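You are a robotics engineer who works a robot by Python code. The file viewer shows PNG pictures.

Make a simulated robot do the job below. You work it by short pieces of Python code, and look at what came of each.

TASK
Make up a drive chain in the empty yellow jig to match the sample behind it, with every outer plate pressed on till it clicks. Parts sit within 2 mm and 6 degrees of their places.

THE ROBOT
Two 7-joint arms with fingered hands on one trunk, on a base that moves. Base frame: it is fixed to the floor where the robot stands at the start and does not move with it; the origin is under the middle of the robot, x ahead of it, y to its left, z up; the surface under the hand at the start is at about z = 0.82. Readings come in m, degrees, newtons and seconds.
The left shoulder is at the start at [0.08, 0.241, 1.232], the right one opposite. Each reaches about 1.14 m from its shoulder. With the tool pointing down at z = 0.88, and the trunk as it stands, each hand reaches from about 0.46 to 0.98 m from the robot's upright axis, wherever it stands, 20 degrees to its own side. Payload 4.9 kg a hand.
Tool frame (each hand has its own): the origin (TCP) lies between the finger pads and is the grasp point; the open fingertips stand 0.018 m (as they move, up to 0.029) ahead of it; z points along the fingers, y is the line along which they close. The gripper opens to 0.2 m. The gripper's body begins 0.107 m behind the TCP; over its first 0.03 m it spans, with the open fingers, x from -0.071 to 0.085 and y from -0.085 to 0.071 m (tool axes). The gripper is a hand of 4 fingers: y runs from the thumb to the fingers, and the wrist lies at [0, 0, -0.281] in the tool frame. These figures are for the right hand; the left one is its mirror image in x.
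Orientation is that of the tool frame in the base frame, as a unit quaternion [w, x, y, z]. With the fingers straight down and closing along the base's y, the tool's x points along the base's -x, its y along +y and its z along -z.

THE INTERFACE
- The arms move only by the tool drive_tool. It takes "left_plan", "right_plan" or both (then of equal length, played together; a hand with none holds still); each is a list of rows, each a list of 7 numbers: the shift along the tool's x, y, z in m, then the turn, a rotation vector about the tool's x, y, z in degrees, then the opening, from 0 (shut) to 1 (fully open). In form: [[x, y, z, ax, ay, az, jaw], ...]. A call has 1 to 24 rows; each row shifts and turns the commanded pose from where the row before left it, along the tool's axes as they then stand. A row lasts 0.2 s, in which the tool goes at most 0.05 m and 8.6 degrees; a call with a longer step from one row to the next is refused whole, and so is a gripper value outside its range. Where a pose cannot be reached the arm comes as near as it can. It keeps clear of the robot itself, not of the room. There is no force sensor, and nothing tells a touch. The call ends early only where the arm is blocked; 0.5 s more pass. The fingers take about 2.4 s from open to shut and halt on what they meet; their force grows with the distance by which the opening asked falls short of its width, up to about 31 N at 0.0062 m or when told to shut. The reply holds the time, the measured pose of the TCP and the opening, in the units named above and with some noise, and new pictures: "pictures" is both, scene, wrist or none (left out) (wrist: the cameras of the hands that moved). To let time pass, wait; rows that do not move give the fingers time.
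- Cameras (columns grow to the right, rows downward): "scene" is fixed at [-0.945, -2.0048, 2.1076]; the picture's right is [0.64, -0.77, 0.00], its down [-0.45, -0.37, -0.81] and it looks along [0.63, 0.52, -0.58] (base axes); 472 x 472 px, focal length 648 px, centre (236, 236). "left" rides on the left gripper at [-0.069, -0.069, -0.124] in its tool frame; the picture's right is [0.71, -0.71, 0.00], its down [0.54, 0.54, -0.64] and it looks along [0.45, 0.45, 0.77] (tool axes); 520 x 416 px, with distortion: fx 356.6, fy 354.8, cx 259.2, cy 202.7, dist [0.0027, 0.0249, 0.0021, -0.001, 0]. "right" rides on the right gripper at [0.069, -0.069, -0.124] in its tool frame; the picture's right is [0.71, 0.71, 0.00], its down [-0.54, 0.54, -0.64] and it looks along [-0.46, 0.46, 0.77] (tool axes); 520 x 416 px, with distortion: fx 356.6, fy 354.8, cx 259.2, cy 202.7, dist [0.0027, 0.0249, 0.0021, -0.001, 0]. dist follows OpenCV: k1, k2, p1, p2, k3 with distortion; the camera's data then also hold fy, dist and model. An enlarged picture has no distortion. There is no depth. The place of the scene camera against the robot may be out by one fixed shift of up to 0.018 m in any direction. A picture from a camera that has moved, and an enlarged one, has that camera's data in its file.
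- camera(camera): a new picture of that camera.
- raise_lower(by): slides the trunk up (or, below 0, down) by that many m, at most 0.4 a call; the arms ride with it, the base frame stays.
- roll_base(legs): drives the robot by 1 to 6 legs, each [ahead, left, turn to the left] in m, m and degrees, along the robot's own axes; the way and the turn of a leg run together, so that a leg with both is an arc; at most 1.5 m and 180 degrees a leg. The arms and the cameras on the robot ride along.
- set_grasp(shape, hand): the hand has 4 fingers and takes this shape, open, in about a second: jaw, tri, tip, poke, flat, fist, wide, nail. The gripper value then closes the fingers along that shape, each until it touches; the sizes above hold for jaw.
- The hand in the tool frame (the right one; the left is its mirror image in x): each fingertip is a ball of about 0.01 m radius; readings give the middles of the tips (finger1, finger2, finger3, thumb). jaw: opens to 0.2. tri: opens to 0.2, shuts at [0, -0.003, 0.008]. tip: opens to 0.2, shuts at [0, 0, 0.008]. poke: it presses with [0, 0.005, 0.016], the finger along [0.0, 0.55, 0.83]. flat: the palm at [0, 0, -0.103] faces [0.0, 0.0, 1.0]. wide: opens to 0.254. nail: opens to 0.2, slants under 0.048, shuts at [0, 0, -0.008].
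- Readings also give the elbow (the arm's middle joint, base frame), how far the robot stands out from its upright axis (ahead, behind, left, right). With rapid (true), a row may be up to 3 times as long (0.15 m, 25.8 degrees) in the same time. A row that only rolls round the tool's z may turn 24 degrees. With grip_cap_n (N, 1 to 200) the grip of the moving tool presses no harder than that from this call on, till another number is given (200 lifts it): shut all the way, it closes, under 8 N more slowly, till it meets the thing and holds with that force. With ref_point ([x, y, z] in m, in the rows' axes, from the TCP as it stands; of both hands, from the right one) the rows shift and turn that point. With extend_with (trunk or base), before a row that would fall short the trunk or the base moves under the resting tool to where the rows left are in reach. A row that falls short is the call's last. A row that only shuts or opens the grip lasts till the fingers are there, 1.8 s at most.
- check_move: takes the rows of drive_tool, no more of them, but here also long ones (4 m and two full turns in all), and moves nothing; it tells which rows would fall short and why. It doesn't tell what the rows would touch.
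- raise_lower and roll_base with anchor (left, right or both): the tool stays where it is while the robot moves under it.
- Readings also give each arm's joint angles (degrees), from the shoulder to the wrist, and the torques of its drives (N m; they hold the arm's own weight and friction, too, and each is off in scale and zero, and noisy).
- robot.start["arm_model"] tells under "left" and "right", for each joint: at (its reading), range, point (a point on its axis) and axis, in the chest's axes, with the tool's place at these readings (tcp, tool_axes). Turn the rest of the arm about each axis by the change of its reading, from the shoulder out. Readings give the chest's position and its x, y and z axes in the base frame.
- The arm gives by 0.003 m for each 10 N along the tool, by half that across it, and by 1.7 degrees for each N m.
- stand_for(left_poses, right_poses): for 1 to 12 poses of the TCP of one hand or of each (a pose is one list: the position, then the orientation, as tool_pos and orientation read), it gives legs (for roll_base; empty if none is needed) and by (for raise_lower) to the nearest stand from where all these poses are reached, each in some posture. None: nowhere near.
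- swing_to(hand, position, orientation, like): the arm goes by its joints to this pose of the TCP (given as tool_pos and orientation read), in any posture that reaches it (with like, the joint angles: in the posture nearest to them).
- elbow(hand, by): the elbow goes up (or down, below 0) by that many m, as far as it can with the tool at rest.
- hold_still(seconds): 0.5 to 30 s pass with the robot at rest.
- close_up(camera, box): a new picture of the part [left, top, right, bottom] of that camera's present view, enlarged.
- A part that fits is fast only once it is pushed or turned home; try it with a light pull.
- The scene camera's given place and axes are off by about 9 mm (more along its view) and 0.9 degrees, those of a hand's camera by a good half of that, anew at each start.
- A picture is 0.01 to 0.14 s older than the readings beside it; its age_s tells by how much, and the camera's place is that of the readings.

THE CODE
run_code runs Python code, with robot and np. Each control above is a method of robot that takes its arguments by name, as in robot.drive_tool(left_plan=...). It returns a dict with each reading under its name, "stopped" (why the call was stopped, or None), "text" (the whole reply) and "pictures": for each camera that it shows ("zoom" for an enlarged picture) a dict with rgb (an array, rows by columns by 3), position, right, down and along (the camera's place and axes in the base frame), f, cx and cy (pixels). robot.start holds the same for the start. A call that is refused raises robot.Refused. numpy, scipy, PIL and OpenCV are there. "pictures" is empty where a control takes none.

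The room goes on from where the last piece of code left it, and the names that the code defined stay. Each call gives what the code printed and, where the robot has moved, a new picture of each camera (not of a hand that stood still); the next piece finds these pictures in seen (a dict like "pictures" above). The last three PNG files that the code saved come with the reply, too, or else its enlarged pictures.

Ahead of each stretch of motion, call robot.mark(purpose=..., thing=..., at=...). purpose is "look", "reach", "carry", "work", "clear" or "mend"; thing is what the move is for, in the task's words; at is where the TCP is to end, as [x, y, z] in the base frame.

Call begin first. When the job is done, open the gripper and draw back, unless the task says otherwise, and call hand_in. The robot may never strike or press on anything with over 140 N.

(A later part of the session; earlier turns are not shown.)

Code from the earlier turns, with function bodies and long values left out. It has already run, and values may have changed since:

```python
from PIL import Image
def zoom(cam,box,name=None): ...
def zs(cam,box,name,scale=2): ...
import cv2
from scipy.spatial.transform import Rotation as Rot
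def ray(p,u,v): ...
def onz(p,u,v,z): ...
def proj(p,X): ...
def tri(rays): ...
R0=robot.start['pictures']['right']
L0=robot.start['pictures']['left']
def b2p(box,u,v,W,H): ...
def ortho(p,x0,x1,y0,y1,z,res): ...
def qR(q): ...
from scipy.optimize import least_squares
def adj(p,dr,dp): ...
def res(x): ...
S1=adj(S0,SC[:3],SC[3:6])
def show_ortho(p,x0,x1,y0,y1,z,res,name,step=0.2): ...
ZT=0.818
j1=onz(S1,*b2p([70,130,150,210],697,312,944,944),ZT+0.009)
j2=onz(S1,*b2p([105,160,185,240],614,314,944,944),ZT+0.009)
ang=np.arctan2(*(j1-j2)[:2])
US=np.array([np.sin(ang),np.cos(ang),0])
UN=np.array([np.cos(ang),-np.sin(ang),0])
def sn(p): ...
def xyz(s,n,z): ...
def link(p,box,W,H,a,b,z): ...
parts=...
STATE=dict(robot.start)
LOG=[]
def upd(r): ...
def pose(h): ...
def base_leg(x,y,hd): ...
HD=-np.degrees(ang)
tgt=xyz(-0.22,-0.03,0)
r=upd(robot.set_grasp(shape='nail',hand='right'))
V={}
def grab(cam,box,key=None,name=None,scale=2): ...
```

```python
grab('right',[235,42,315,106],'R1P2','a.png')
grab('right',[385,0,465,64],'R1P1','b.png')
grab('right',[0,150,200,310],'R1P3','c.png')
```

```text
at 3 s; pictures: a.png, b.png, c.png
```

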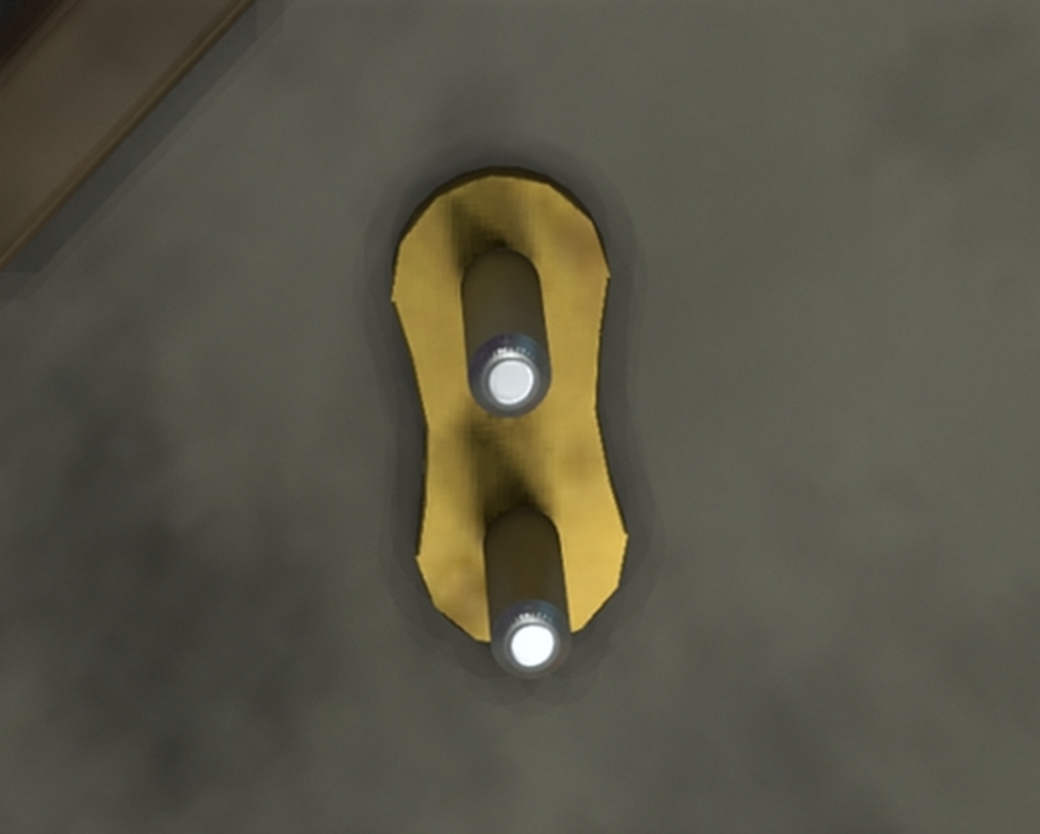

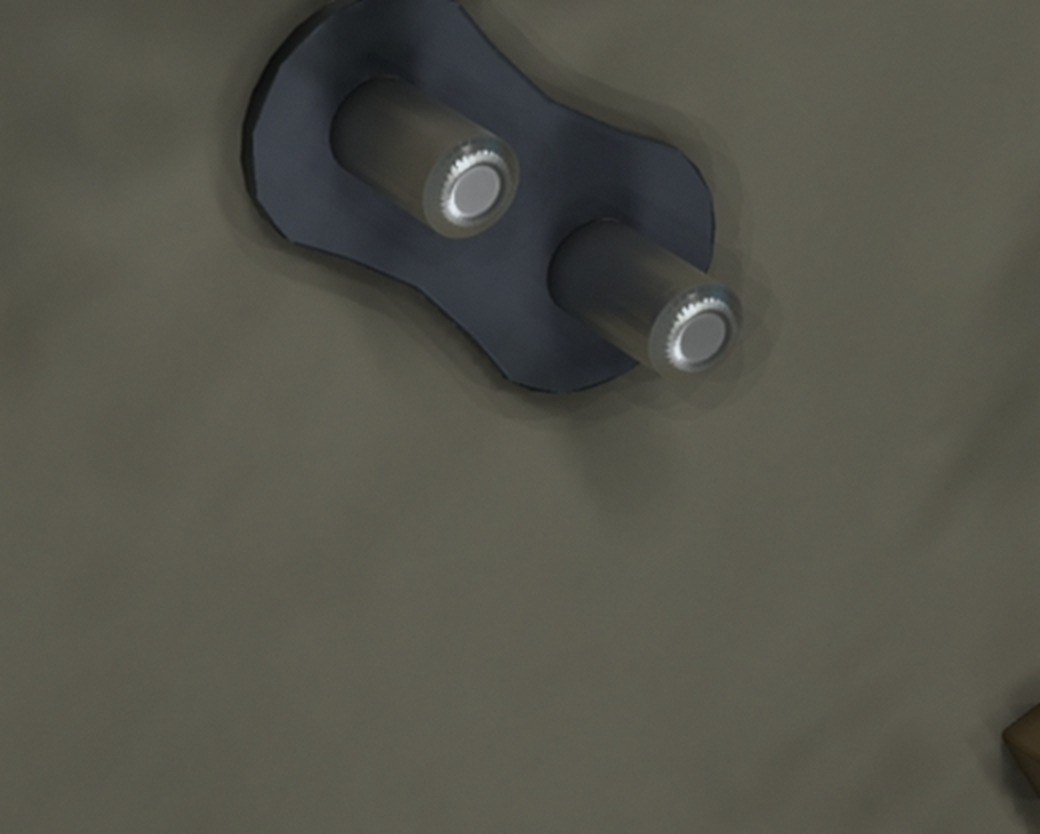

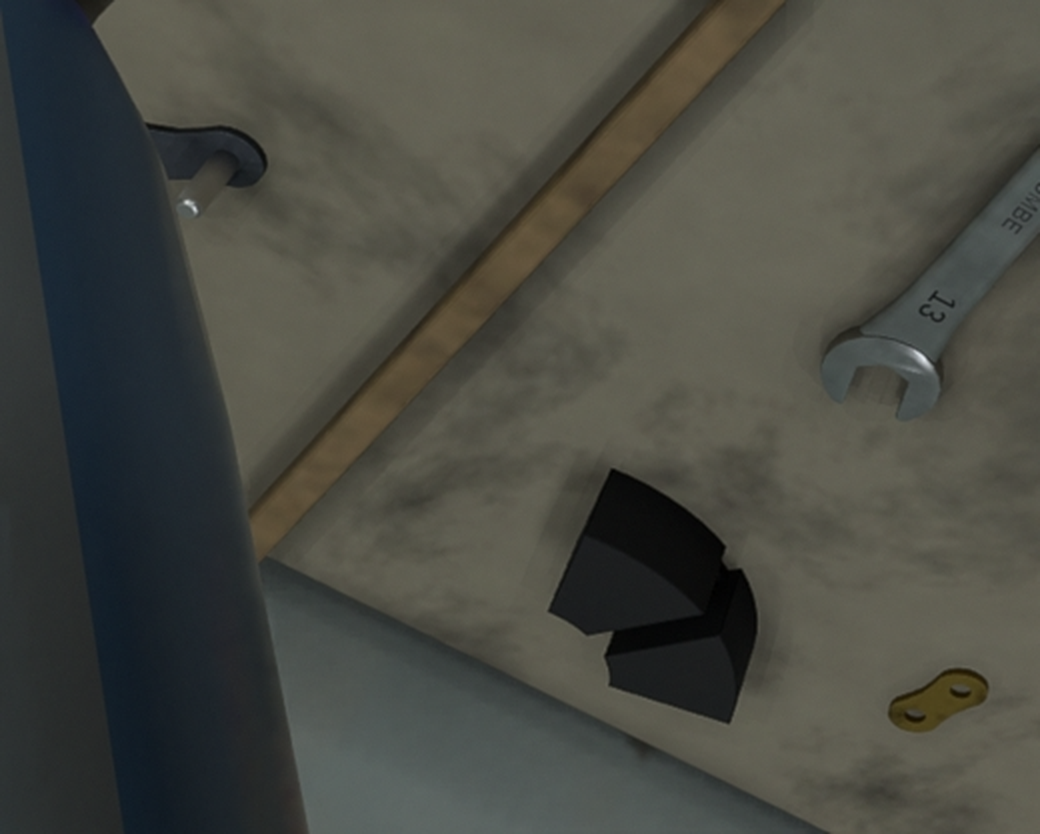

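```python
from scipy.spatial.transform import Slerp
def Rdown(psi):
    c,s=np.cos(np.radians(psi)),np.sin(np.radians(psi))
    return np.array([[c,s,0],[s,-c,0],[0,0,-1.]])
def psi_of(R): return np.degrees(np.arctan2(R[1,0],R[0,0]))
CMD={h:pose(h) for h in('left','right')}
JAW={'left':1.0,'right':1.0}
def make_path(start,jaw0,wps,vmax=0.04,wmax=8.0,ease=True,blend=0.04):
    """wps: list of (p,R,jaw[,vmax]); returns list of poses, corners rounded, eased ends"""
    P=[np.array(start[0],float)]+[np.array(w[0],float) for w in wps]
    Rs=[start[1]]+[w[1] for w in wps]; J=[jaw0]+[w[2] for w in wps]
    vs=[(w[3] if len(w)>3 else vmax) for w in wps]
    dense=[]
    for i in range(len(wps)):
        d=np.linalg.norm(P[i+1]-P[i]); rv=Rot.from_matrix(Rs[i].T@Rs[i+1]).as_rotvec()
        c=max(d/vs[i],np.degrees(np.linalg.norm(rv))/wmax,abs(J[i+1]-J[i])/0.085,1e-6)
        n=max(int(np.ceil(c*20)),2)
        for t in np.arange(n)/n:
            dense.append((P[i]+(P[i+1]-P[i])*t,Rs[i]@Rot.from_rotvec(rv*t).as_matrix(),J[i]+(J[i+1]-J[i])*t,c/n))
    dense.append((P[-1],Rs[-1],J[-1],0))
    T=np.r_[0,np.cumsum([d[3] for d in dense[:-1]])]; tot=T[-1]
    pp=np.array([d[0] for d in dense]); jj=np.array([d[2] for d in dense])
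    sl=Slerp(T,Rot.from_matrix([d[1] for d in dense]))
    w=0.75 if (ease and tot>1.5) else 0.0   # box filter in time: rounds corners and eases ends
    n=max(int(np.ceil(tot+2*w-1e-6)),1)
    out=[]
    for k in range(1,n+1):
        t=-w+(tot+2*w)*k/n
        ts=np.clip(np.linspace(t-w,t+w,15),0,tot)
        p=np.array([np.interp(ts,T,pp[:,a]).mean() for a in range(3)])
        out.append((p,sl(ts).mean().as_matrix(),float(np.interp(ts,T,jj).mean())))
    out[-1]=(P[-1],Rs[-1],J[-1])
    return out
def to_rows(start,path):
    rows=[];p,R=start
    for q,Q,j in path:
        rows.append([float(x) for x in np.r_[R.T@(q-p),np.degrees(Rot.from_matrix(R.T@Q).as_rotvec()),np.clip(j,0,1)]]); p,R=q,Q
    return rows
def check(h,wps,**kw):
    path=make_path(CMD[h],JAW[h],wps,**kw); rows=to_rows(CMD[h],path)
    if len(rows)>24:
        idx=np.unique(np.linspace(0,len(path)-1,24).round().astype(int)); rows=to_rows(CMD[h],[path[i] for i in idx])
    return robot.check_move(**{h+'_plan':rows})['text']
def run_paths(paths,cap=None,**extra):
    n=max(len(p) for p in paths.values())
    for h in paths: paths[h]=paths[h]+[paths[h][-1]]*(n-len(paths[h]))
    nch=int(np.ceil(n/24)); sz=int(np.ceil(n/nch))
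    for i in range(0,n,sz):
        kw={h+'_plan':to_rows(CMD[h],paths[h][i:i+sz]) for h in paths}
        if cap: kw['grip_cap_n']=cap
        r=upd(robot.drive_tool(**kw,**extra))
        bad=False
        for h in paths:
            q,Q,j=paths[h][i:i+sz][-1]; CMD[h]=(q,Q); JAW[h]=j
            p,R=pose(h); e=p-q; er=np.degrees(Rot.from_matrix(R@Q.T).as_rotvec())
            print(h,'t',STATE['time'],'sn',np.round(sn(p),4),'err mm',np.round(e*1000,1),'deg',np.round(er,2),'gap',STATE[h+'_finger_gap'],'j',STATE[h+'_joint angles'])
            if np.linalg.norm(e)>0.012: bad=True
        if r.get('stopped') or bad:
            print(r['text']); raise RuntimeError('stopped or short')
    return r
def go(h,wps,cap=None,**kw):
    return run_paths({h:make_path(CMD[h],JAW[h],wps,**kw)},cap=cap)
R1=V['R1']
for nm,uv in [('purple rim far-left corner',(122,145)),('P1',(428,14)),('strip end',(50,257))]:
    print(nm,[np.round(sn(onz(R1,*uv,z)),3) for z in (0.82,0.87)])
Sx=S1
print('purple',[np.round(sn(onz(Sx,*b2p([130,200,280,350],*uv,944,944),z)),3) for uv,z in [((186,95),0.865),((355,285),0.865),((355,355),0.818),((714,160),0.865),((714,235),0.818),((535,-10),0.865)]])
print('white',[np.round(sn(onz(Sx,*b2p([60,20,230,190],*uv,944,944),z)),3) for uv,z in [((178,646),0.818),((175,567),0.885),((50,485),0.885),((440,353),0.885)]])
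pv=V['R1P1']
pa=onz(pv,478/2,189/2,ZT+0.019);pb=onz(pv,702/2,335/2,ZT+0.019)
print(pa,pb,np.linalg.norm(pa-pb),np.degrees(np.arctan2(*(pb-pa)[1::-1])))
print(check('right',[(np.r_[pa[:2],0.89],Rdown(68),0.15)]))
```

```text
purple rim far-left corner [array([-0.561,  0.715,  0.82 ]), array([-0.566,  0.679,  0.87 ])]
P1 [array([-0.443,  0.414,  0.82 ]), array([-0.465,  0.421,  0.87 ])]
strip end [array([-0.534,  0.948,  0.82 ]), array([-0.544,  0.878,  0.87 ])]
purple [array([-0.567,  0.461,  0.865]), array([-0.754,  0.462,  0.865]), array([-0.752,  0.464,  0.818]), array([-0.748,  0.677,  0.865]), array([-0.752,  0.678,  0.818]), array([-0.565,  0.675,  0.865])]
white [array([0.133, 0.496, 0.818]), array([0.127, 0.498, 0.885]), array([0.295, 0.464, 0.885]), array([0.389, 0.829, 0.885])]
[ 0.25606725 -0.56277512  0.837     ] [ 0.25607098 -0.54373952  0.837     ] 0.019035598254679067 89.9887979924445
every row is in reach
right fingertips at the last pose, as now bent (base frame): [[0.307, -0.431, 0.9], [0.356, -0.602, 0.883], [0.202, -0.691, 0.9], [0.153, -0.52, 0.883]]
at 3 s; pictures: scene
```

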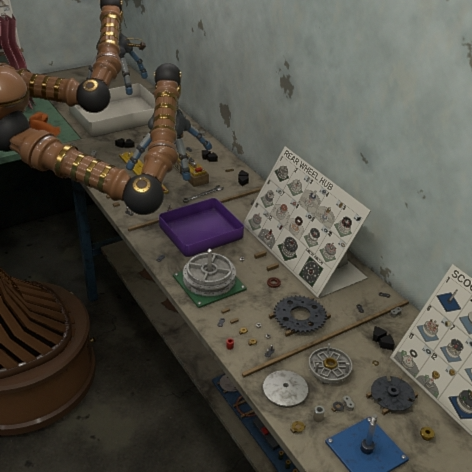

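```python
robot.mark(purpose='reach',thing='dark pin link',at=[0.256,-0.563,0.84])
r=upd(robot.set_grasp(shape='tip',hand='right')); print(r['right_fingertips'])
ps=[np.array(l['right_tool_pos']) for l in LOG]; CMD['right']=(np.mean(ps,0),pose('right')[1])
r=go('right',[(np.r_[0.256,-0.563,0.89],Rdown(75),0.15)])
print(r['text'])
```

```text
[[0.143, -0.0002, -0.011], [-0.0004, 0.1085, 0.0081], [-0.146, 0.0, -0.0134], [-0.0009, -0.1101, 0.0077]]
right t 7.9 sn [-0.4537  0.4171  0.892 ] err mm [-2.6  1.2  2. ] deg [-0.23  0.11  0.21] gap 0.0297 j [64.7, 80.6, -95.4, 141.2, 79.6, -94.2, 73.1]
time: 7.9
left_tool_pos: [0.5576, -0.1684, 1.0957]
left_orientation: [-0.001, 0.159, 0.987, 0.001]
left_finger_gap: 0.1999
left_shape: jaw
left_fingertips: [[-0.11, 0.0, 0.0079], [0.0001, 0.1109, 0.0081], [0.1106, 0.0004, 0.0084], [0.0005, -0.1104, 0.0083]]
left_joint angles: [-49.5, 83.8, 65.0, 113.0, -94.1, -115.4, 26.9]
left_joint torques: [-0.62, 27.72, -13.02, 1.53, 0.11, 0.07, -0.06]
left_elbow: [0.2609, -0.3969, 1.1995]
right_tool_pos: [0.2534, -0.5618, 0.892]
right_orientation: [0.001, 0.792, 0.61, -0.002]
right_finger_gap: 0.0297
right_shape: tip
right_fingertips: [[0.1451, -0.0005, -0.0124], [0.0001, 0.0188, 0.0054], [-0.1404, -0.0002, -0.0083], [-0.0001, -0.0225, 0.0071]]
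right_joint angles: [64.7, 80.6, -95.4, 141.2, 79.6, -94.2, 73.1]
right_joint torques: [-0.77, 26.1, 10.48, 5.34, 0.23, -0.17, -0.09]
right_elbow: [-0.0027, -0.8863, 1.1567]
right joints allow a turn about the tool's z of: [100.0, -240.0]
trunk travel left (down, up): [-0.25, 0.59]
robot x, y, heading: [-0.0953, -0.2009, -18.4]
stands out: [0.729, 0.3, 0.357, 0.701]
chest position: [-0.0903, -0.2049, 1.2296]
chest axes: [[0.9492, -0.3147, -0.0041], [0.3147, 0.9492, 0.002], [0.0032, -0.0032, 1.0]]
at 8 s; pictures: scene, right
```

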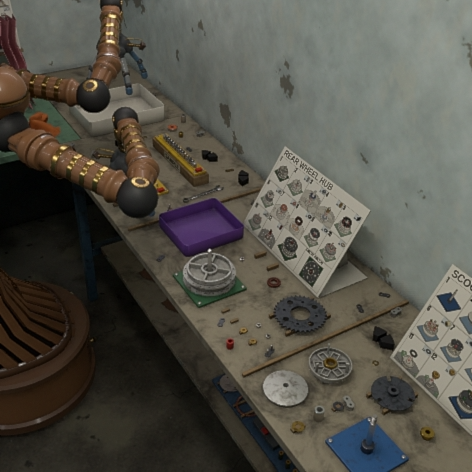

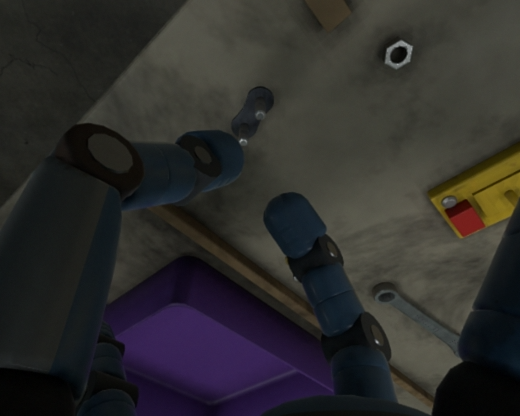

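```python
V['R2']=seen['right']
grab('right',[170,70,370,270],'R2f','a.png')
grab('right',[210,75,297,160],'R2P1','b.png')
grab('right',[360,30,520,250],'R2jig','c.png')
for k in ['R2f','R2P1','R2jig']:
    p=V[k];print(p['rgb'].shape,p['f'],p['cx'],p['cy'],p['position'])
```

```text
(417, 520, 3) 739.9 237.3 277.0 [ 0.2067 -0.4777  1.014 ]
(417, 520, 3) 1738.4 287.5 626.6 [ 0.2067 -0.4777  1.014 ]
(417, 520, 3) 673.0 18.6 327.6 [ 0.2067 -0.4777  1.014 ]
at 8 s; pictures: a.png, b.png, c.png
```

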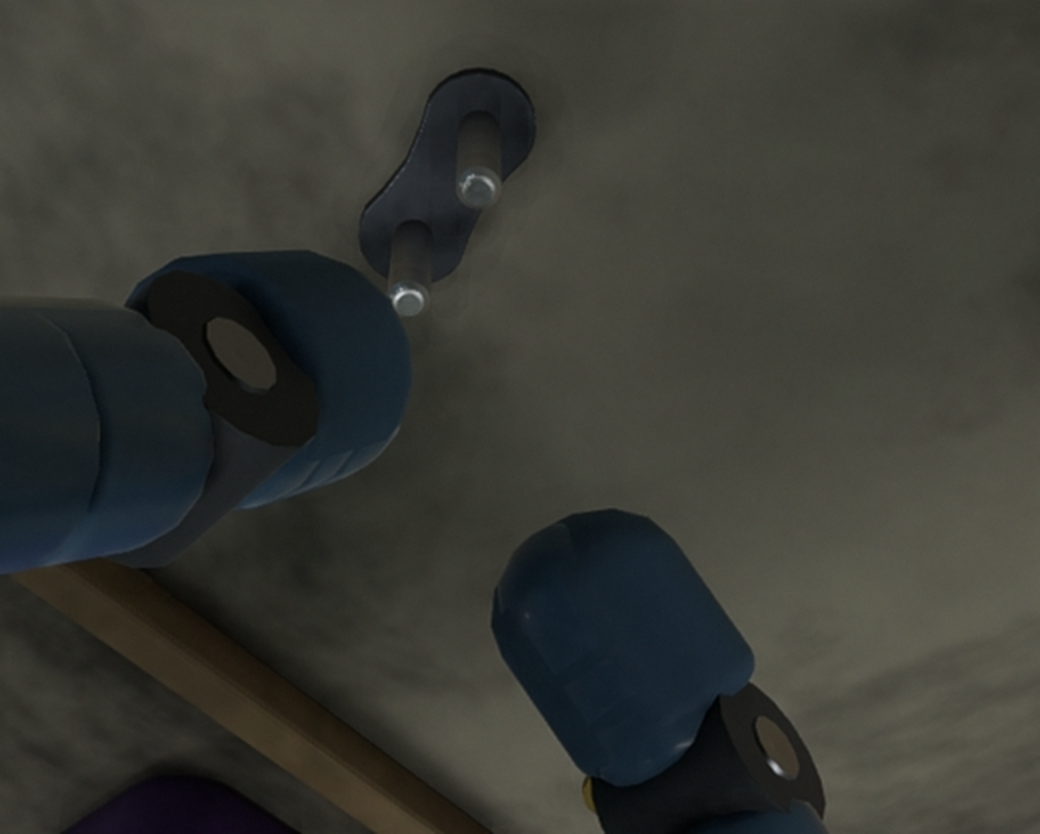

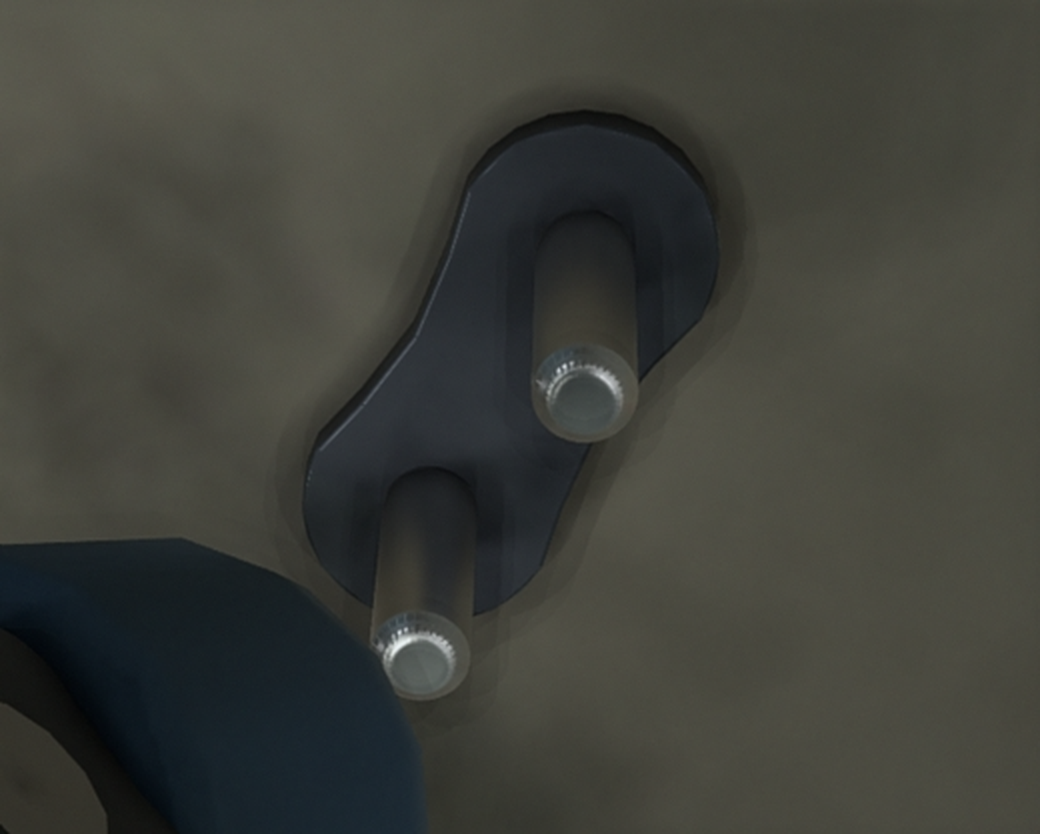

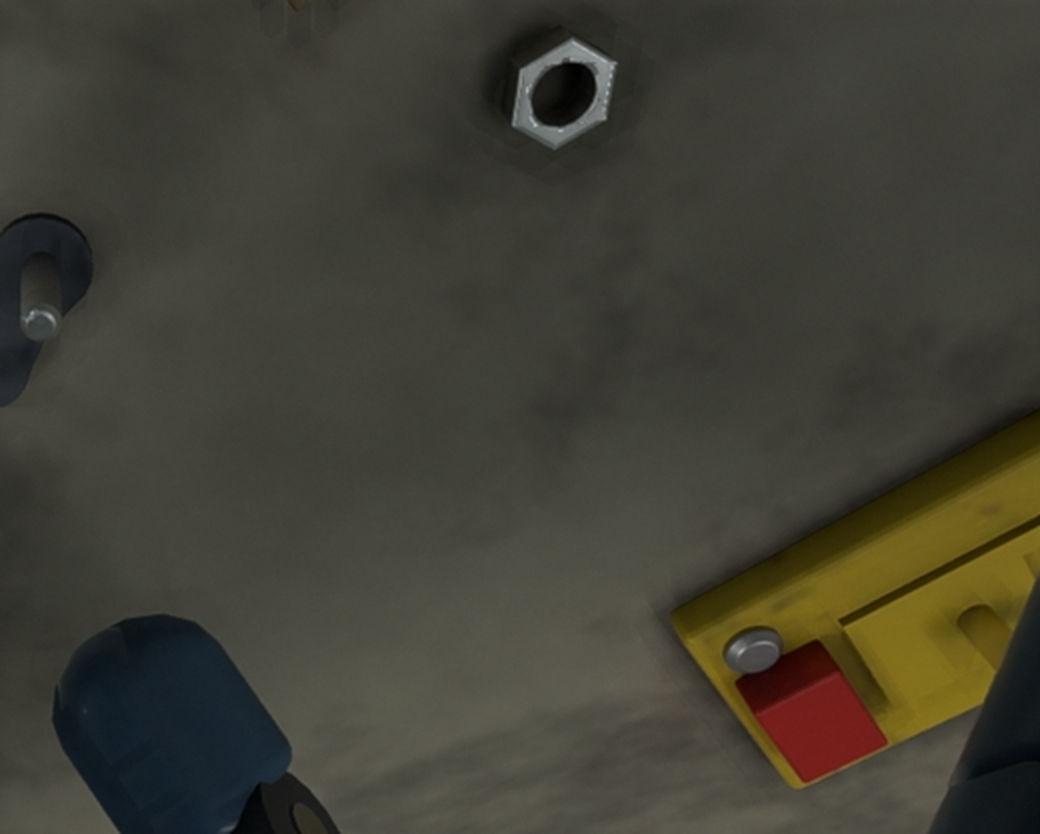

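```python
OBS=[]  # (viewkey, name, u, v, sigma_px)
def ob(key,name,u,v,sig=None,disp=2):
    p=V[key]; OBS.append((key,name,u/disp,v/disp,sig if sig else max(0.6,0.15*p['f']/356)))
V['R0']=R0; V['L0']=L0
def hand_of(key): return 'right' if key[0]=='R' else 'left'
def pid(key): return (hand_of(key),)+tuple(np.round(V[key]['position'],4))
HE={'right':np.zeros(6),'left':np.zeros(6)}
def camM(p): 
    M=np.stack([p['right'],p['down'],p['along']],1); u,_,vt=np.linalg.svd(M); return u@vt
def corr(p,he,nz=None):
    M=camM(p); q={k:v for k,v in p.items()}
    pos=p['position']+M@he[3:]; M2=M@Rot.from_rotvec(he[:3]).as_matrix()
    if nz is not None:
        N=Rot.from_rotvec(nz[:3]).as_matrix(); M2=N@M2; pos=pos+nz[3:]
    q['position']=pos;q['right'],q['down'],q['along']=M2.T
    return q
CONS=[]  # functions of the point dict -> residual list
PTS={};NZ={}
def BA(verbose=True):
    names=sorted({o[1] for o in OBS}); pids=sorted({pid(o[0]) for o in OBS})
    for n in names:
        if n not in PTS:
            o=[o for o in OBS if o[1]==n][0]; PTS[n]=onz(V[o[0]],o[2],o[3],0.83)
    x0=np.r_[HE['right'],HE['left'],np.concatenate([PTS[n] for n in names]),np.concatenate([NZ.get(k,np.zeros(6)) for k in pids])]
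    keys=sorted({o[0] for o in OBS}); ni={n:i for i,n in enumerate(names)}
    grp={k:(np.array([ni[o[1]] for o in OBS if o[0]==k]),np.array([o[2:4] for o in OBS if o[0]==k]),np.array([o[4] for o in OBS if o[0]==k])) for k in keys}
    def f(x):
        he={'right':x[:6],'left':x[6:12]};X=x[12:12+3*len(names)].reshape(-1,3);nz=x[12+3*len(names):].reshape(-1,6)
        r=[]
        for k in keys:
            c=corr(V[k],he[hand_of(k)],nz[pids.index(pid(k))]); i,uv,s=grp[k]
            r.append(((proj(c,X[i])-uv)/s[:,None]).ravel())
        D={n:X[i] for n,i in ni.items()}
        for c in CONS: r.append(np.atleast_1d(c(D)))
        r.append(x[:12]/np.tile([0.012]*3+[0.004]*3,2)); r.append((nz/np.array([0.002]*3+[0.0007]*3)).ravel())
        return np.concatenate(r)
    s=least_squares(f,x0,x_scale=0.001,loss='soft_l1',f_scale=2.5)
    x=s.x; HE['right']=x[:6];HE['left']=x[6:12]
    for n,i in ni.items(): PTS[n]=x[12+3*i:15+3*i]
    for i,k in enumerate(pids): NZ[k]=x[12+3*len(names)+6*i:18+3*len(names)+6*i]
    C=np.sqrt(np.diag(np.linalg.pinv(s.jac.T@s.jac)))
    if verbose:
        for h,o in(('right',0),('left',6)): print(h,'rot deg',np.round(np.degrees(x[o:o+3]),2),'+-',np.round(np.degrees(C[o:o+3]),2),'t mm',np.round(x[o+3:o+6]*1e3,1),'+-',np.round(C[o+3:o+6]*1e3,1))
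        j=0
        for k in keys:
            n=len(grp[k][0]); rr=s.fun[j:j+2*n].reshape(-1,2); j+=2*n
            print(k,'rms',round(float(np.sqrt((rr**2).mean())),2),[names[i] for i,e in zip(grp[k][0],rr) if abs(e).max()>3],'nz',np.round(np.degrees(NZ[pid(k)][:3]),2),np.round(NZ[pid(k)][3:]*1e3,1))
    return s
ob('R1P1','P1a',478,189);ob('R1P1','P1b',702,335);ob('R2P1','P1a',420,663);ob('R2P1','P1b',585,400)
ob('R1','nut',441.3,98.3,0.5,1);ob('R2jig','nut',563,94)
ob('R1jig','scrRF',269,132);ob('R2jig','scrRF',755,652)
for n,a,b in [('red1',(241,146),(757,713)),('red2',(283,189),(835,671)),('red3',(198,254),(886,741)),('red4',(155,209),(806,783))]:
    ob('R1jig',n,*a,1.2);ob('R2jig',n,*b,1.2)
ob('R1jig','scrRB',144,225);ob('R1jig','pinR',308,305);ob('R1jig','pinL',838,807);ob('R1jig','scrLF',925,789)
ob('R1','ring',239.5,145,0.6,1);ob('R2','ring',385.5,293.5,0.7,1)
B=[280,0,500,176]
ob('R0','scrLF',*b2p(B,395,243,1040,834),0.6,1);ob('R0','scrLB',*b2p(B,226,324,1040,834),0.6,1);ob('R0','pinL',*b2p(B,269,146,1040,834),0.6,1)
samp1=[(269,286),(333,338),(395,375),(453,411),(510,447),(563,481),(616,513),(667,545),(715,575),(763,605),(808,633),(853,661),(895,687),(934,700)]
for i,uv in enumerate(samp1): ob('R1sample','s%d'%i,*uv)
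for i,uv in zip(range(8,14),[(221,120),(316,251),(404,372),(486,483),(561,586),(635,674)]): ob('R0','s%d'%i,*b2p([50,0,250,160],*uv,1040,834),0.5,1)
for n,a,b in [('O1a',(544,538),(175,482)),('O1b',(585,562),(246,566))]:
    ob('R1sample',n,*a,1.5);ob('R0',n,*b2p([50,0,250,160],*b,1040,834),0.6,1)
for n,a,b in [('I3a',(487,803),(97,324)),('I3b',(535,787),(166,305)),('bush',(748,758),(470,294)),('bear',(881,807),(672,477))]:
    ob('R1sample',n,*a,1.0);ob('R0',n,*b2p([50,140,250,300],*b,1040,834),0.6,1)
PT=0.01905
def c_sample(D):
    a,b=D['s1'],D['s12'];r=[(np.linalg.norm(a-b)-11*PT)/1e-4,(a[2]-b[2])/1e-4]
    for i in range(2,12): r+=list((D['s%d'%i]-(a+(b-a)*(i-1)/11))/1e-4)
    for i in (0,13): r+=list((D['s%d'%i]-(a+(b-a)*(i-1)/11))[:2]/1e-4)
    r.append((D['s0'][2]-D['s13'][2])/1e-4)
    return np.array(r)
def c_jig(D):
    return np.array([(np.linalg.norm(D['pinR']-D['pinL'])-13*PT),D['pinR'][2]-D['pinL'][2],D['scrRF'][2]-D['scrRB'][2],D['scrRF'][2]-D['scrLF'][2],D['scrRF'][2]-D['scrLB'][2],
      D['red1'][2]-D['red2'][2],D['red1'][2]-D['red3'][2],D['red1'][2]-D['red4'][2]])/1e-4
def c_pair(a,b): return lambda D: np.array([np.linalg.norm(D[a]-D[b])-PT,D[a][2]-D[b][2]])/0.5e-4
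CONS+= [c_sample,c_jig,c_pair('P1a','P1b'),c_pair('O1a','O1b'),c_pair('I3a','I3b')]
s=BA()
for n in PTS: print(n,np.round(sn(PTS[n]),4))
```

```text
right rot deg [ 0.53  0.1  -0.09] +- [0.22 0.2  0.23] t mm [ 0.6 -3.2 -2.6] +- [1.1 2.9 3.3]
left rot deg [ 0.  0. -0.] +- [0.69 0.69 0.69] t mm [ 0. -0. -0.] +- [4. 4. 4.]
R0 rms 0.46 [] nz [-0.01 -0.03  0.06] [ 0.1  0.3 -0.2]
R1 rms 0.34 [] nz [-0.    0.05 -0.04] [-0.2 -0.4  0.1]
R1P1 rms 0.26 [] nz [-0.    0.05 -0.04] [-0.2 -0.4  0.1]
R1jig rms 0.59 [] nz [-0.    0.05 -0.04] [-0.2 -0.4  0.1]
R1sample rms 0.38 [] nz [-0.    0.05 -0.04] [-0.2 -0.4  0.1]
R2 rms 0.41 [] nz [-0.   -0.02 -0.01] [0.1 0.1 0.1]
R2P1 rms 0.29 [] nz [-0.   -0.02 -0.01] [0.1 0.1 0.1]
R2jig rms 0.55 [] nz [-0.   -0.02 -0.01] [0.1 0.1 0.1]
I3a [-0.0649  0.9116  0.8273]
I3b [-0.0621  0.8928  0.8273]
O1a [-0.1591  0.8031  0.8159]
O1b [-0.14    0.8031  0.8159]
P1a [-0.4594  0.414   0.8374]
P1b [-0.4413  0.4079  0.8374]
bear [0.0375 0.8221 0.8249]
bush [-0.0366  0.8242  0.833 ]
nut [-0.3697  0.4354  0.8215]
pinL [-0.1096  0.5609  0.8411]
pinR [-0.3572  0.5615  0.8411]
red1 [-0.3955  0.5492  0.835 ]
red2 [-0.3812  0.549   0.835 ]
red3 [-0.3806  0.572   0.835 ]
red4 [-0.3958  0.572   0.835 ]
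ring [-0.4756  0.6162  0.8211]
s0 [-0.3571  0.7171  0.8815]
s1 [-0.338   0.7171  0.8849]
s10 [-0.1666  0.7168  0.8849]
s11 [-0.1475  0.7167  0.8849]
s12 [-0.1284  0.7167  0.8849]
s13 [-0.1094  0.7167  0.8815]
s2 [-0.3189  0.717   0.8849]
s3 [-0.2999  0.717   0.8849]
s4 [-0.2808  0.717   0.8849]
s5 [-0.2618  0.717   0.8849]
s6 [-0.2427  0.7169  0.8849]
s7 [-0.2237  0.7169  0.8849]
s8 [-0.2046  0.7168  0.8849]
s9 [-0.1856  0.7168  0.8849]
scrLB [-0.078   0.5773  0.827 ]
scrLF [-0.0782  0.5438  0.827 ]
scrRB [-0.3899  0.5783  0.827 ]
scrRF [-0.39    0.5444  0.827 ]
at 8 s; pictures: none, as the robot has not moved
```

```python
def cv_(key,nz=True):
    p=V[key]; return corr(p,HE[hand_of(key)],NZ.get(pid(key)) if nz else None)
def tool_of(p,h):
    """tool pose implied by a picture's (uncorrected) camera data"""
    sx=1 if h=='right' else -1
    Mt=CAMT[h]; M=camM(p); R=M@Mt.T
    return p['position']-R@CAMP[h],R
CAMT={};CAMP={}
for h in('right','left'):
    p=robot.start['pictures'][h];R=qR(robot.start[h+'_orientation']);t=np.array(robot.start[h+'_tool_pos'])
    print(h,np.round(R.T@camM(p),4),np.round(R.T@(p['position']-t),4))
def nominal(h):
    s=1 if h=='right' else -1
    a=np.radians(40); al=np.array([-s*np.sin(a)/2**.5,np.sin(a)/2**.5,np.cos(a)]); ri=np.array([1,s,0])/2**.5
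    return np.stack([ri,np.cross(al,ri),al],1)
for h in('right','left'):
    CAMT[h]=nominal(h); p=robot.start['pictures'][h]; R=camM(p)@CAMT[h].T
    CAMP[h]=R.T@(p['position']-np.array(robot.start[h+'_tool_pos'])); print(np.round(CAMT[h],4),CAMP[h])
def draw(img,uv,col=(0,255,0),closed=False,sc=2):
    cv2.polylines(img,[np.round((np.array(uv)*sc-0.5)*16).astype(np.int32)],closed,col,1,cv2.LINE_AA,4)
def big(p,sc=2,gamma=0.7):
    im=cv2.resize(p['rgb'],None,fx=sc,fy=sc,interpolation=cv2.INTER_CUBIC)
    return np.ascontiguousarray((255*(im/255.)**gamma).astype(np.uint8))
def sphere_sil(c,X,r):
    d=X-c['position'];L=np.linalg.norm(d);d/=L;a=np.cross(d,[0.3,0.5,1]);a/=np.linalg.norm(a);b=np.cross(d,a)
    t=np.linspace(0,2*np.pi,48)[:,None]
    return proj(c,X-d*r*r/L+r*np.sqrt(1-r*r/L/L)*(a*np.cos(t)+b*np.sin(t)))
def show_tips(key,tips,name):
    h=hand_of(key);c=cv_(key,False);t,R=tool_of(V[key],h);im=big(c)
    for x in tips: draw(im,sphere_sil(c,t+R@np.array(x),0.01))
    Image.fromarray(im).save(name)
show_tips('R2f',STATE['right_fingertips'],'a.png')
show_tips('R0',robot.start['right_fingertips'],'b.png')
def patch(c,ctr,psi,half=(0.025,0.02),res=0.00005,gamma=0.7,grid=0.005):
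    ex=np.array([np.cos(np.radians(psi)),np.sin(np.radians(psi)),0]);ey=np.array([-ex[1],ex[0],0])
    a=np.arange(-half[0],half[0],res)+res/2;b=np.arange(half[1],-half[1],-res)-res/2
    A,B=np.meshgrid(a,b);P=ctr+A.reshape(-1,1)*ex+B.reshape(-1,1)*ey
    uv=proj(c,P).astype(np.float32).reshape(*A.shape,2)
    im=cv2.remap(c['rgb'],uv[...,0]-0.5,uv[...,1]-0.5,cv2.INTER_CUBIC); im=np.ascontiguousarray((255*(im/255.)**gamma).astype(np.uint8))
    if grid:
        for x in np.arange(-20,21)*grid:
            for y in np.arange(-20,21)*grid:
                u=int(round((x+half[0])/res));v=int(round((half[1]-y)/res))
                cv2.drawMarker(im,(u,v),(255,0,0) if x==0 and y==0 else (0,255,255),cv2.MARKER_CROSS,7,1)
    return im
ctr=(PTS['P1a']+PTS['P1b'])/2;d=PTS['P1b']-PTS['P1a'];ps=np.degrees(np.arctan2(d[1],d[0]));print(ps)
ims=[patch(cv_(k),np.r_[ctr[:2],0.8165],ps,half=(0.025,0.0125)) for k in('R2P1','R1P1')]
Image.fromarray(np.vstack(ims)).save('c.png')
```

```text
right [[ 0.709  -0.5393 -0.4544]
 [ 0.7052  0.5415  0.4577]
 [-0.0008 -0.6449  0.7642]] [ 0.0676 -0.0729 -0.1226]
left [[ 7.082e-01  5.410e-01  4.537e-01]
 [-7.060e-01  5.425e-01  4.553e-01]
 [ 2.000e-04 -6.427e-01  7.661e-01]] [-0.0674 -0.0675 -0.1248]
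[[ 0.7071 -0.5417 -0.4545]
 [ 0.7071  0.5417  0.4545]
 [ 0.     -0.6428  0.766 ]] [ 0.06762462 -0.07237936 -0.1229026 ]
[[ 0.7071  0.5417  0.4545]
 [-0.7071  0.5417  0.4545]
 [ 0.     -0.6428  0.766 ]] [-0.067481   -0.06733805 -0.12476058]
90.17287416697788
at 8 s; pictures: a.png, b.png, c.png
```

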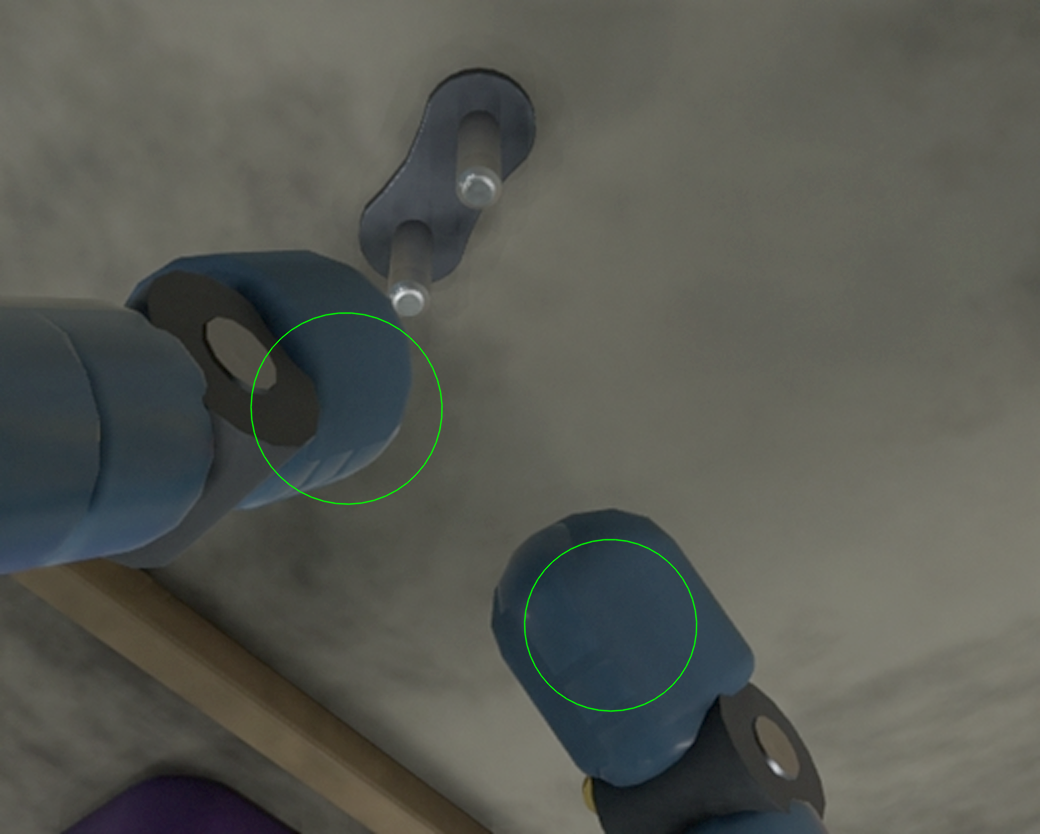

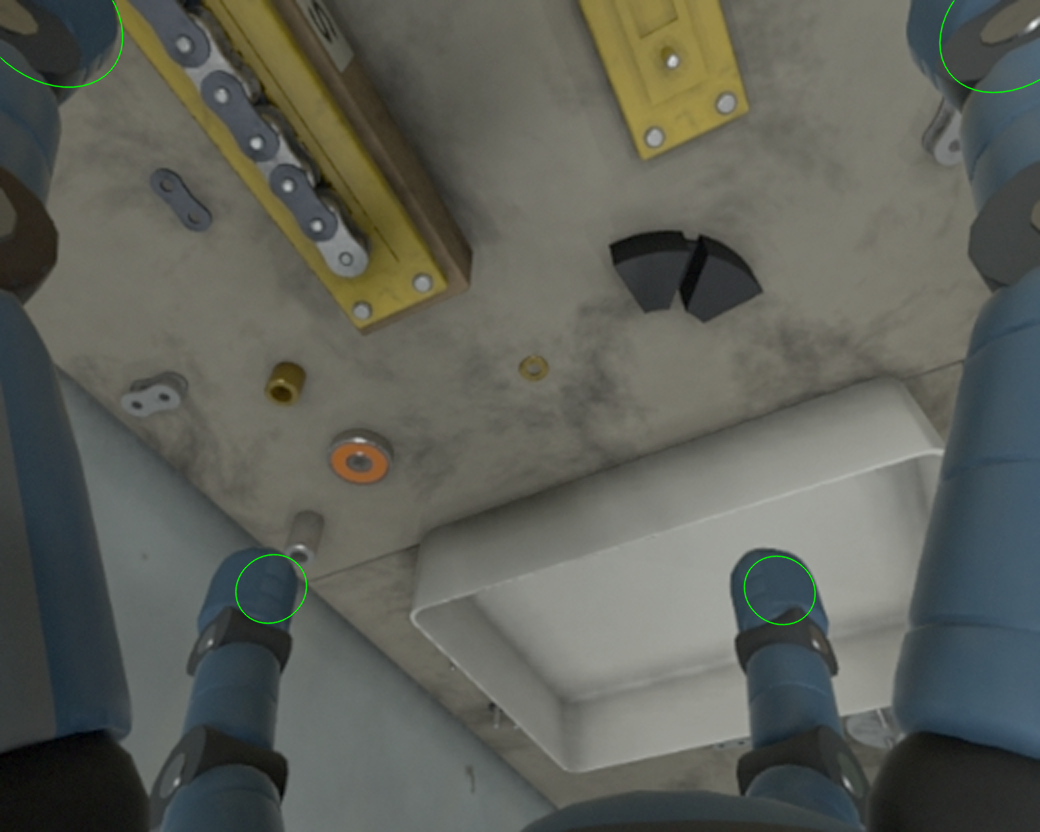

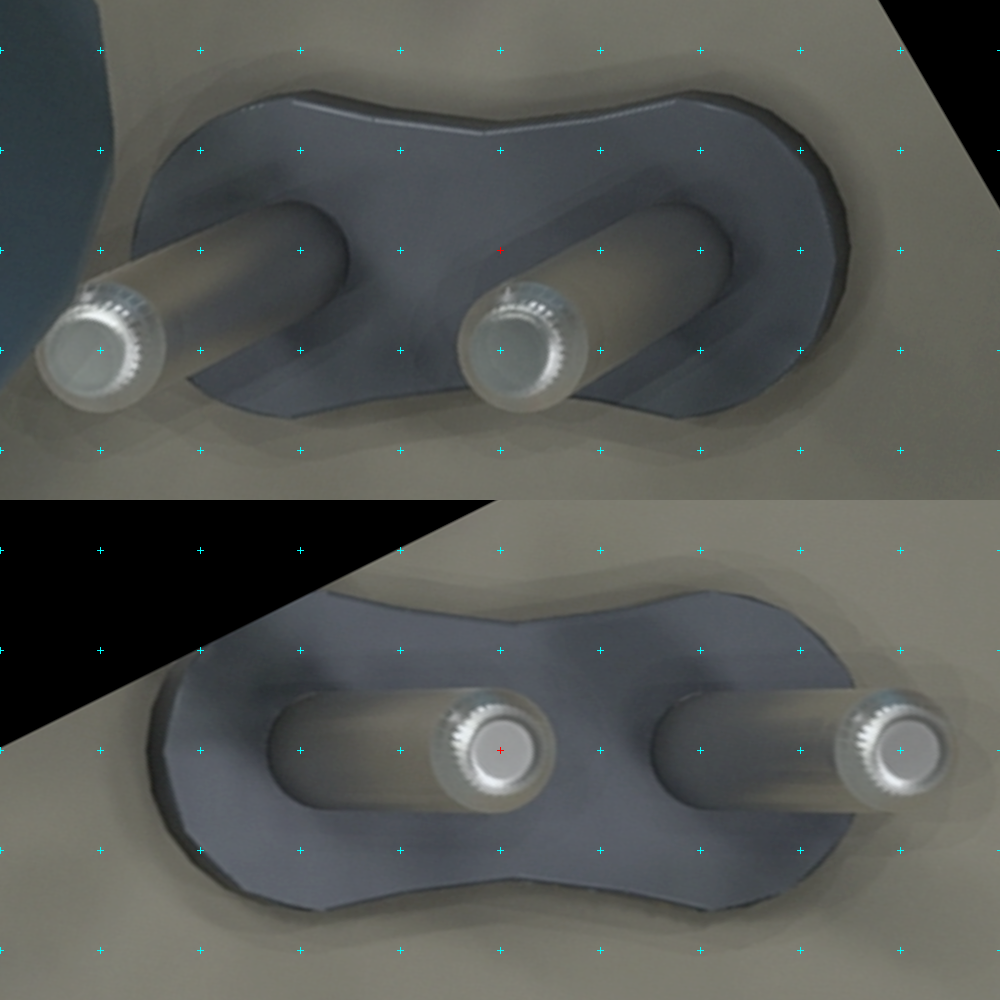

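```python
CAMP={'right':np.array([0.069,-0.069,-0.124]),'left':np.array([-0.069,-0.069,-0.124])}
show_tips('R2f',STATE['right_fingertips'],'a.png')
show_tips('R0',robot.start['right_fingertips'],'b.png')
for k,stt in(('R0',robot.start),('R1',LOG[1]),('R2',STATE),('L0',robot.start),('L1',LOG[1])):
    h=hand_of(k);t,R=tool_of(V[k],h)
    print(k,np.round((t-np.array(stt[h+'_tool_pos']))*1e3,1),np.round(np.degrees(Rot.from_matrix(R@qR(stt[h+'_orientation']).T).as_rotvec()),2),np.round(np.degrees(Rot.from_matrix(R@Rdown(psi_of(R)).T).as_rotvec()),2),round(psi_of(R),2))
AM=robot.start['arm_model']
def fk(h,q,chest_p=None,chest_R=None,all_=False):
    m=AM[h];R=np.eye(3);t=np.zeros(3);pts=[]
    for i in range(7):
        a=np.array(m['axis'][i],float);a/=np.linalg.norm(a);c=np.array(m['point'][i])
        pts.append(R@c+t)
        Ri=Rot.from_rotvec(a*np.radians(q[i]-m['at'][i])).as_matrix()
        t=t+R@(c-Ri@c);R=R@Ri
    p=R@np.array(m['tcp'])+t;Q=R@np.array(m['tool_axes']).T
    if chest_p is not None:
        p=chest_R@p+chest_p;Q=chest_R@Q;pts=[chest_R@x+chest_p for x in pts]
    return (p,Q,pts) if all_ else (p,Q)
def chest(st=None):
    st=st or STATE; return np.array(st['chest position']),np.array(st['chest axes']).T
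for stt in [robot.start]+LOG:
    for h in('right','left'):
        p,Q=fk(h,stt[h+'_joint angles'],*chest(stt)); print(h,np.round((p-stt[h+'_tool_pos'])*1e3,1),stt[h+'_tool_pos'])
```

```text
R0 [ 1.4 -3.4 -1.1] [ 0.15 -0.08  0.16] [ 0.03  0.03 -0.  ] -179.96
R1 [ 0.4 -1.4 -0.6] [-0.01  0.06  0.09] [ 0.12  0.15 -0.  ] 161.67
R2 [ 2.3 -0.5 -1.9] [ 0.11 -0.06 -0.  ] [-0.12  0.06 -0.  ] 75.2
L0 [-1.5  1.7  0.8] [ 0.   -0.01 -0.09] [ 0.12  0.1  -0.  ] 179.91
L1 [-1.2 -0.6  1.2] [ 0.07 -0.01  0.02] [ 0.2   0.08 -0.  ] 161.72
right [-4.9  2.4  3.1] [0.5598, -0.306, 1.0384]
left [-5.9  4.1  1. ] [0.6088, 0.2359, 1.0967]
right [-2.9  2.5  3. ] [0.3396, -0.6692, 1.0383]
left [-3.1  3.4  2.1] [0.5571, -0.169, 1.0966]
right [-3.9  3.   3.6] [0.3411, -0.6687, 1.0386]
left [-4.3  3.7  3.6] [0.5577, -0.1684, 1.0956]
right [-3.8  3.   3.6] [0.341, -0.6687, 1.0386]
left [-4.2  3.8  3.5] [0.5576, -0.1685, 1.0957]
right [-1.1  2.2  1.6] [0.2534, -0.5618, 0.892]
left [-4.1  3.9  2.3] [0.5576, -0.1684, 1.0957]
at 8 s; pictures: a.png, b.png
```

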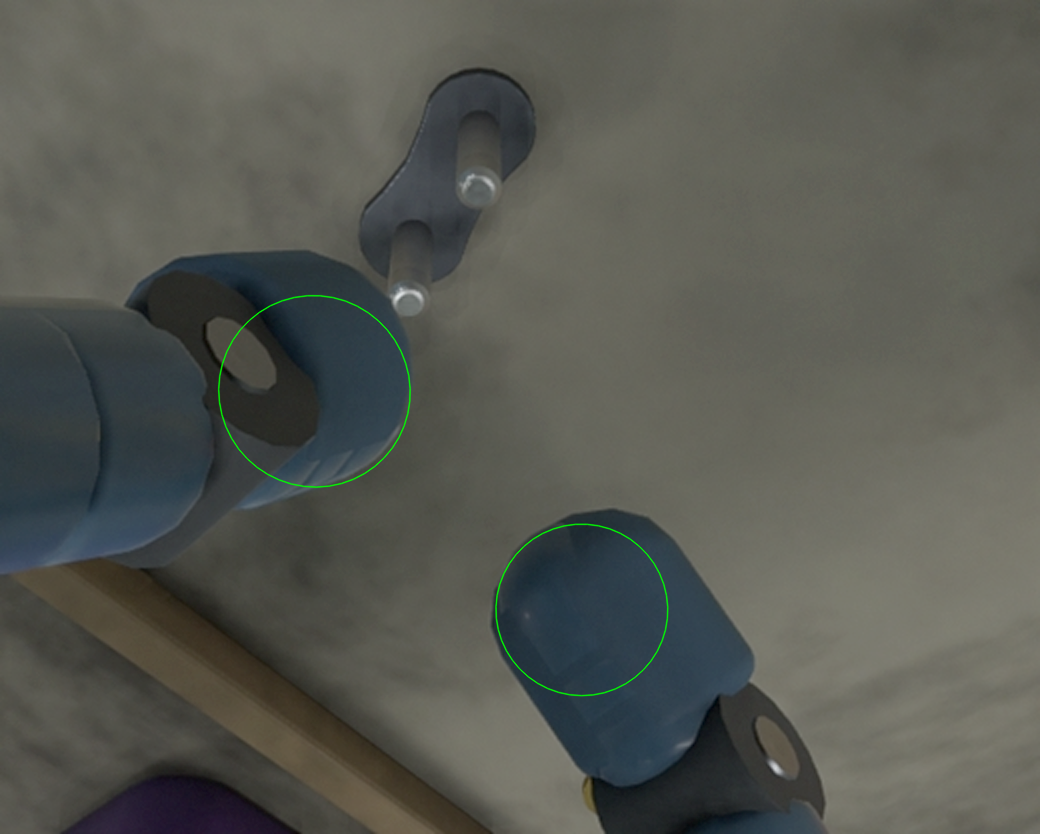

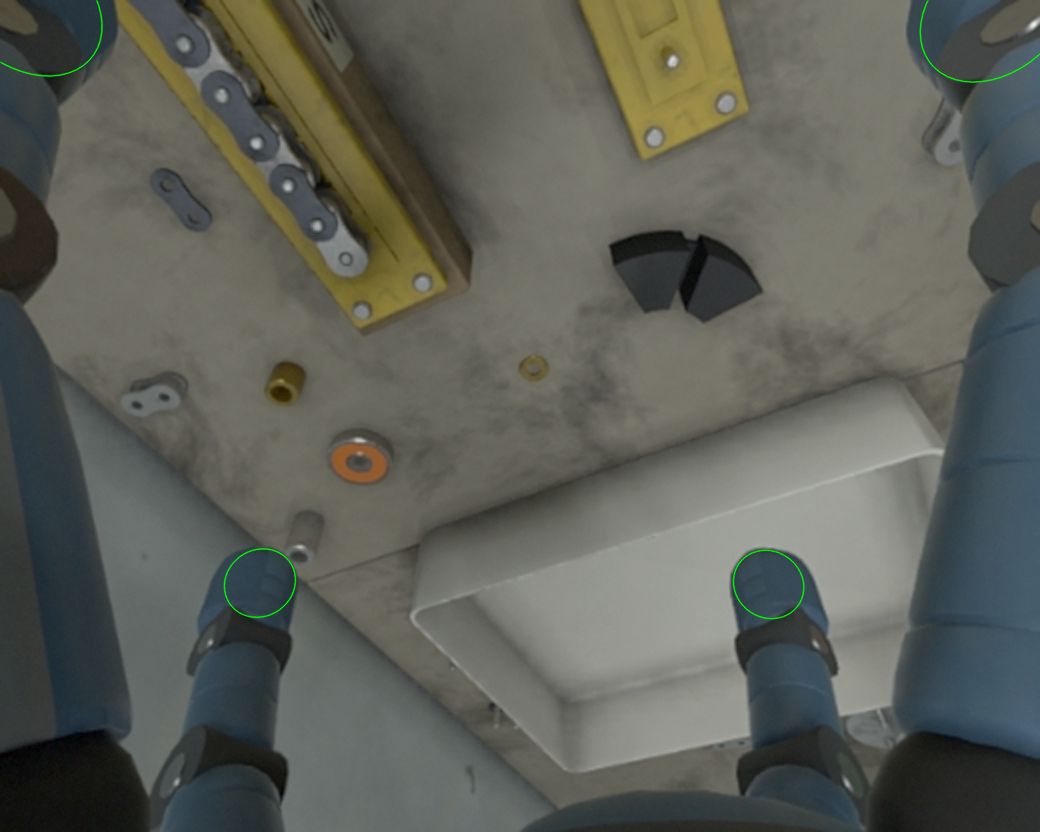

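```python
ZT=0.816
def est_tool(key):
    h=hand_of(key);t,R=tool_of(V[key],h);nz=NZ.get(pid(key))
    if nz is not None:
        N=Rot.from_rotvec(nz[:3]).as_matrix();R=N@R;t=V[key]['position']+nz[3:]-R@CAMP[h]
    return t,R
t,R=est_tool('R2P1');print(t,PTS['P1a'],CMD['right'][0])
d=PTS['P1a']+[0,0,0.0005]-t
tgt=CMD['right'][0]+d;print(d)
Rc=CMD['right'][1]
r=go('right',[(tgt+[0,0,0.02],Rc,0.12,0.025),(tgt,Rc,0.11,0.012)])
print(r['right_fingertips'])
V['R3']=robot.camera(camera='right')['pictures']['right']
grab('right',[205,115,335,219],'R3z','a.png')
show_tips('R3z',STATE['right_fingertips'],'b.png')
print(est_tool('R3z')[0])
```

```text
[ 0.25580038 -0.56220919  0.89027047] [ 0.24862432 -0.56621751  0.83736642] [ 0.256 -0.563  0.89 ]
[-0.00717606 -0.00400831 -0.05240405]
right t 9.4 sn [-0.4577  0.4127  0.8379] err mm [-0.8  2.8  0.3] deg [-0.23  0.11  0.21] gap 0.0223 j [66.6, 77.2, -103.5, 140.1, 71.3, -91.6, 71.3]
[[0.146, 0.0007, -0.0136], [0.0005, 0.0189, 0.0078], [-0.1427, 0.0003, -0.0102], [0.0007, -0.0189, 0.0068]]
[ 0.24946158 -0.56701787  0.83867178]
at 9 s; pictures: scene, right, a.png, b.png
```

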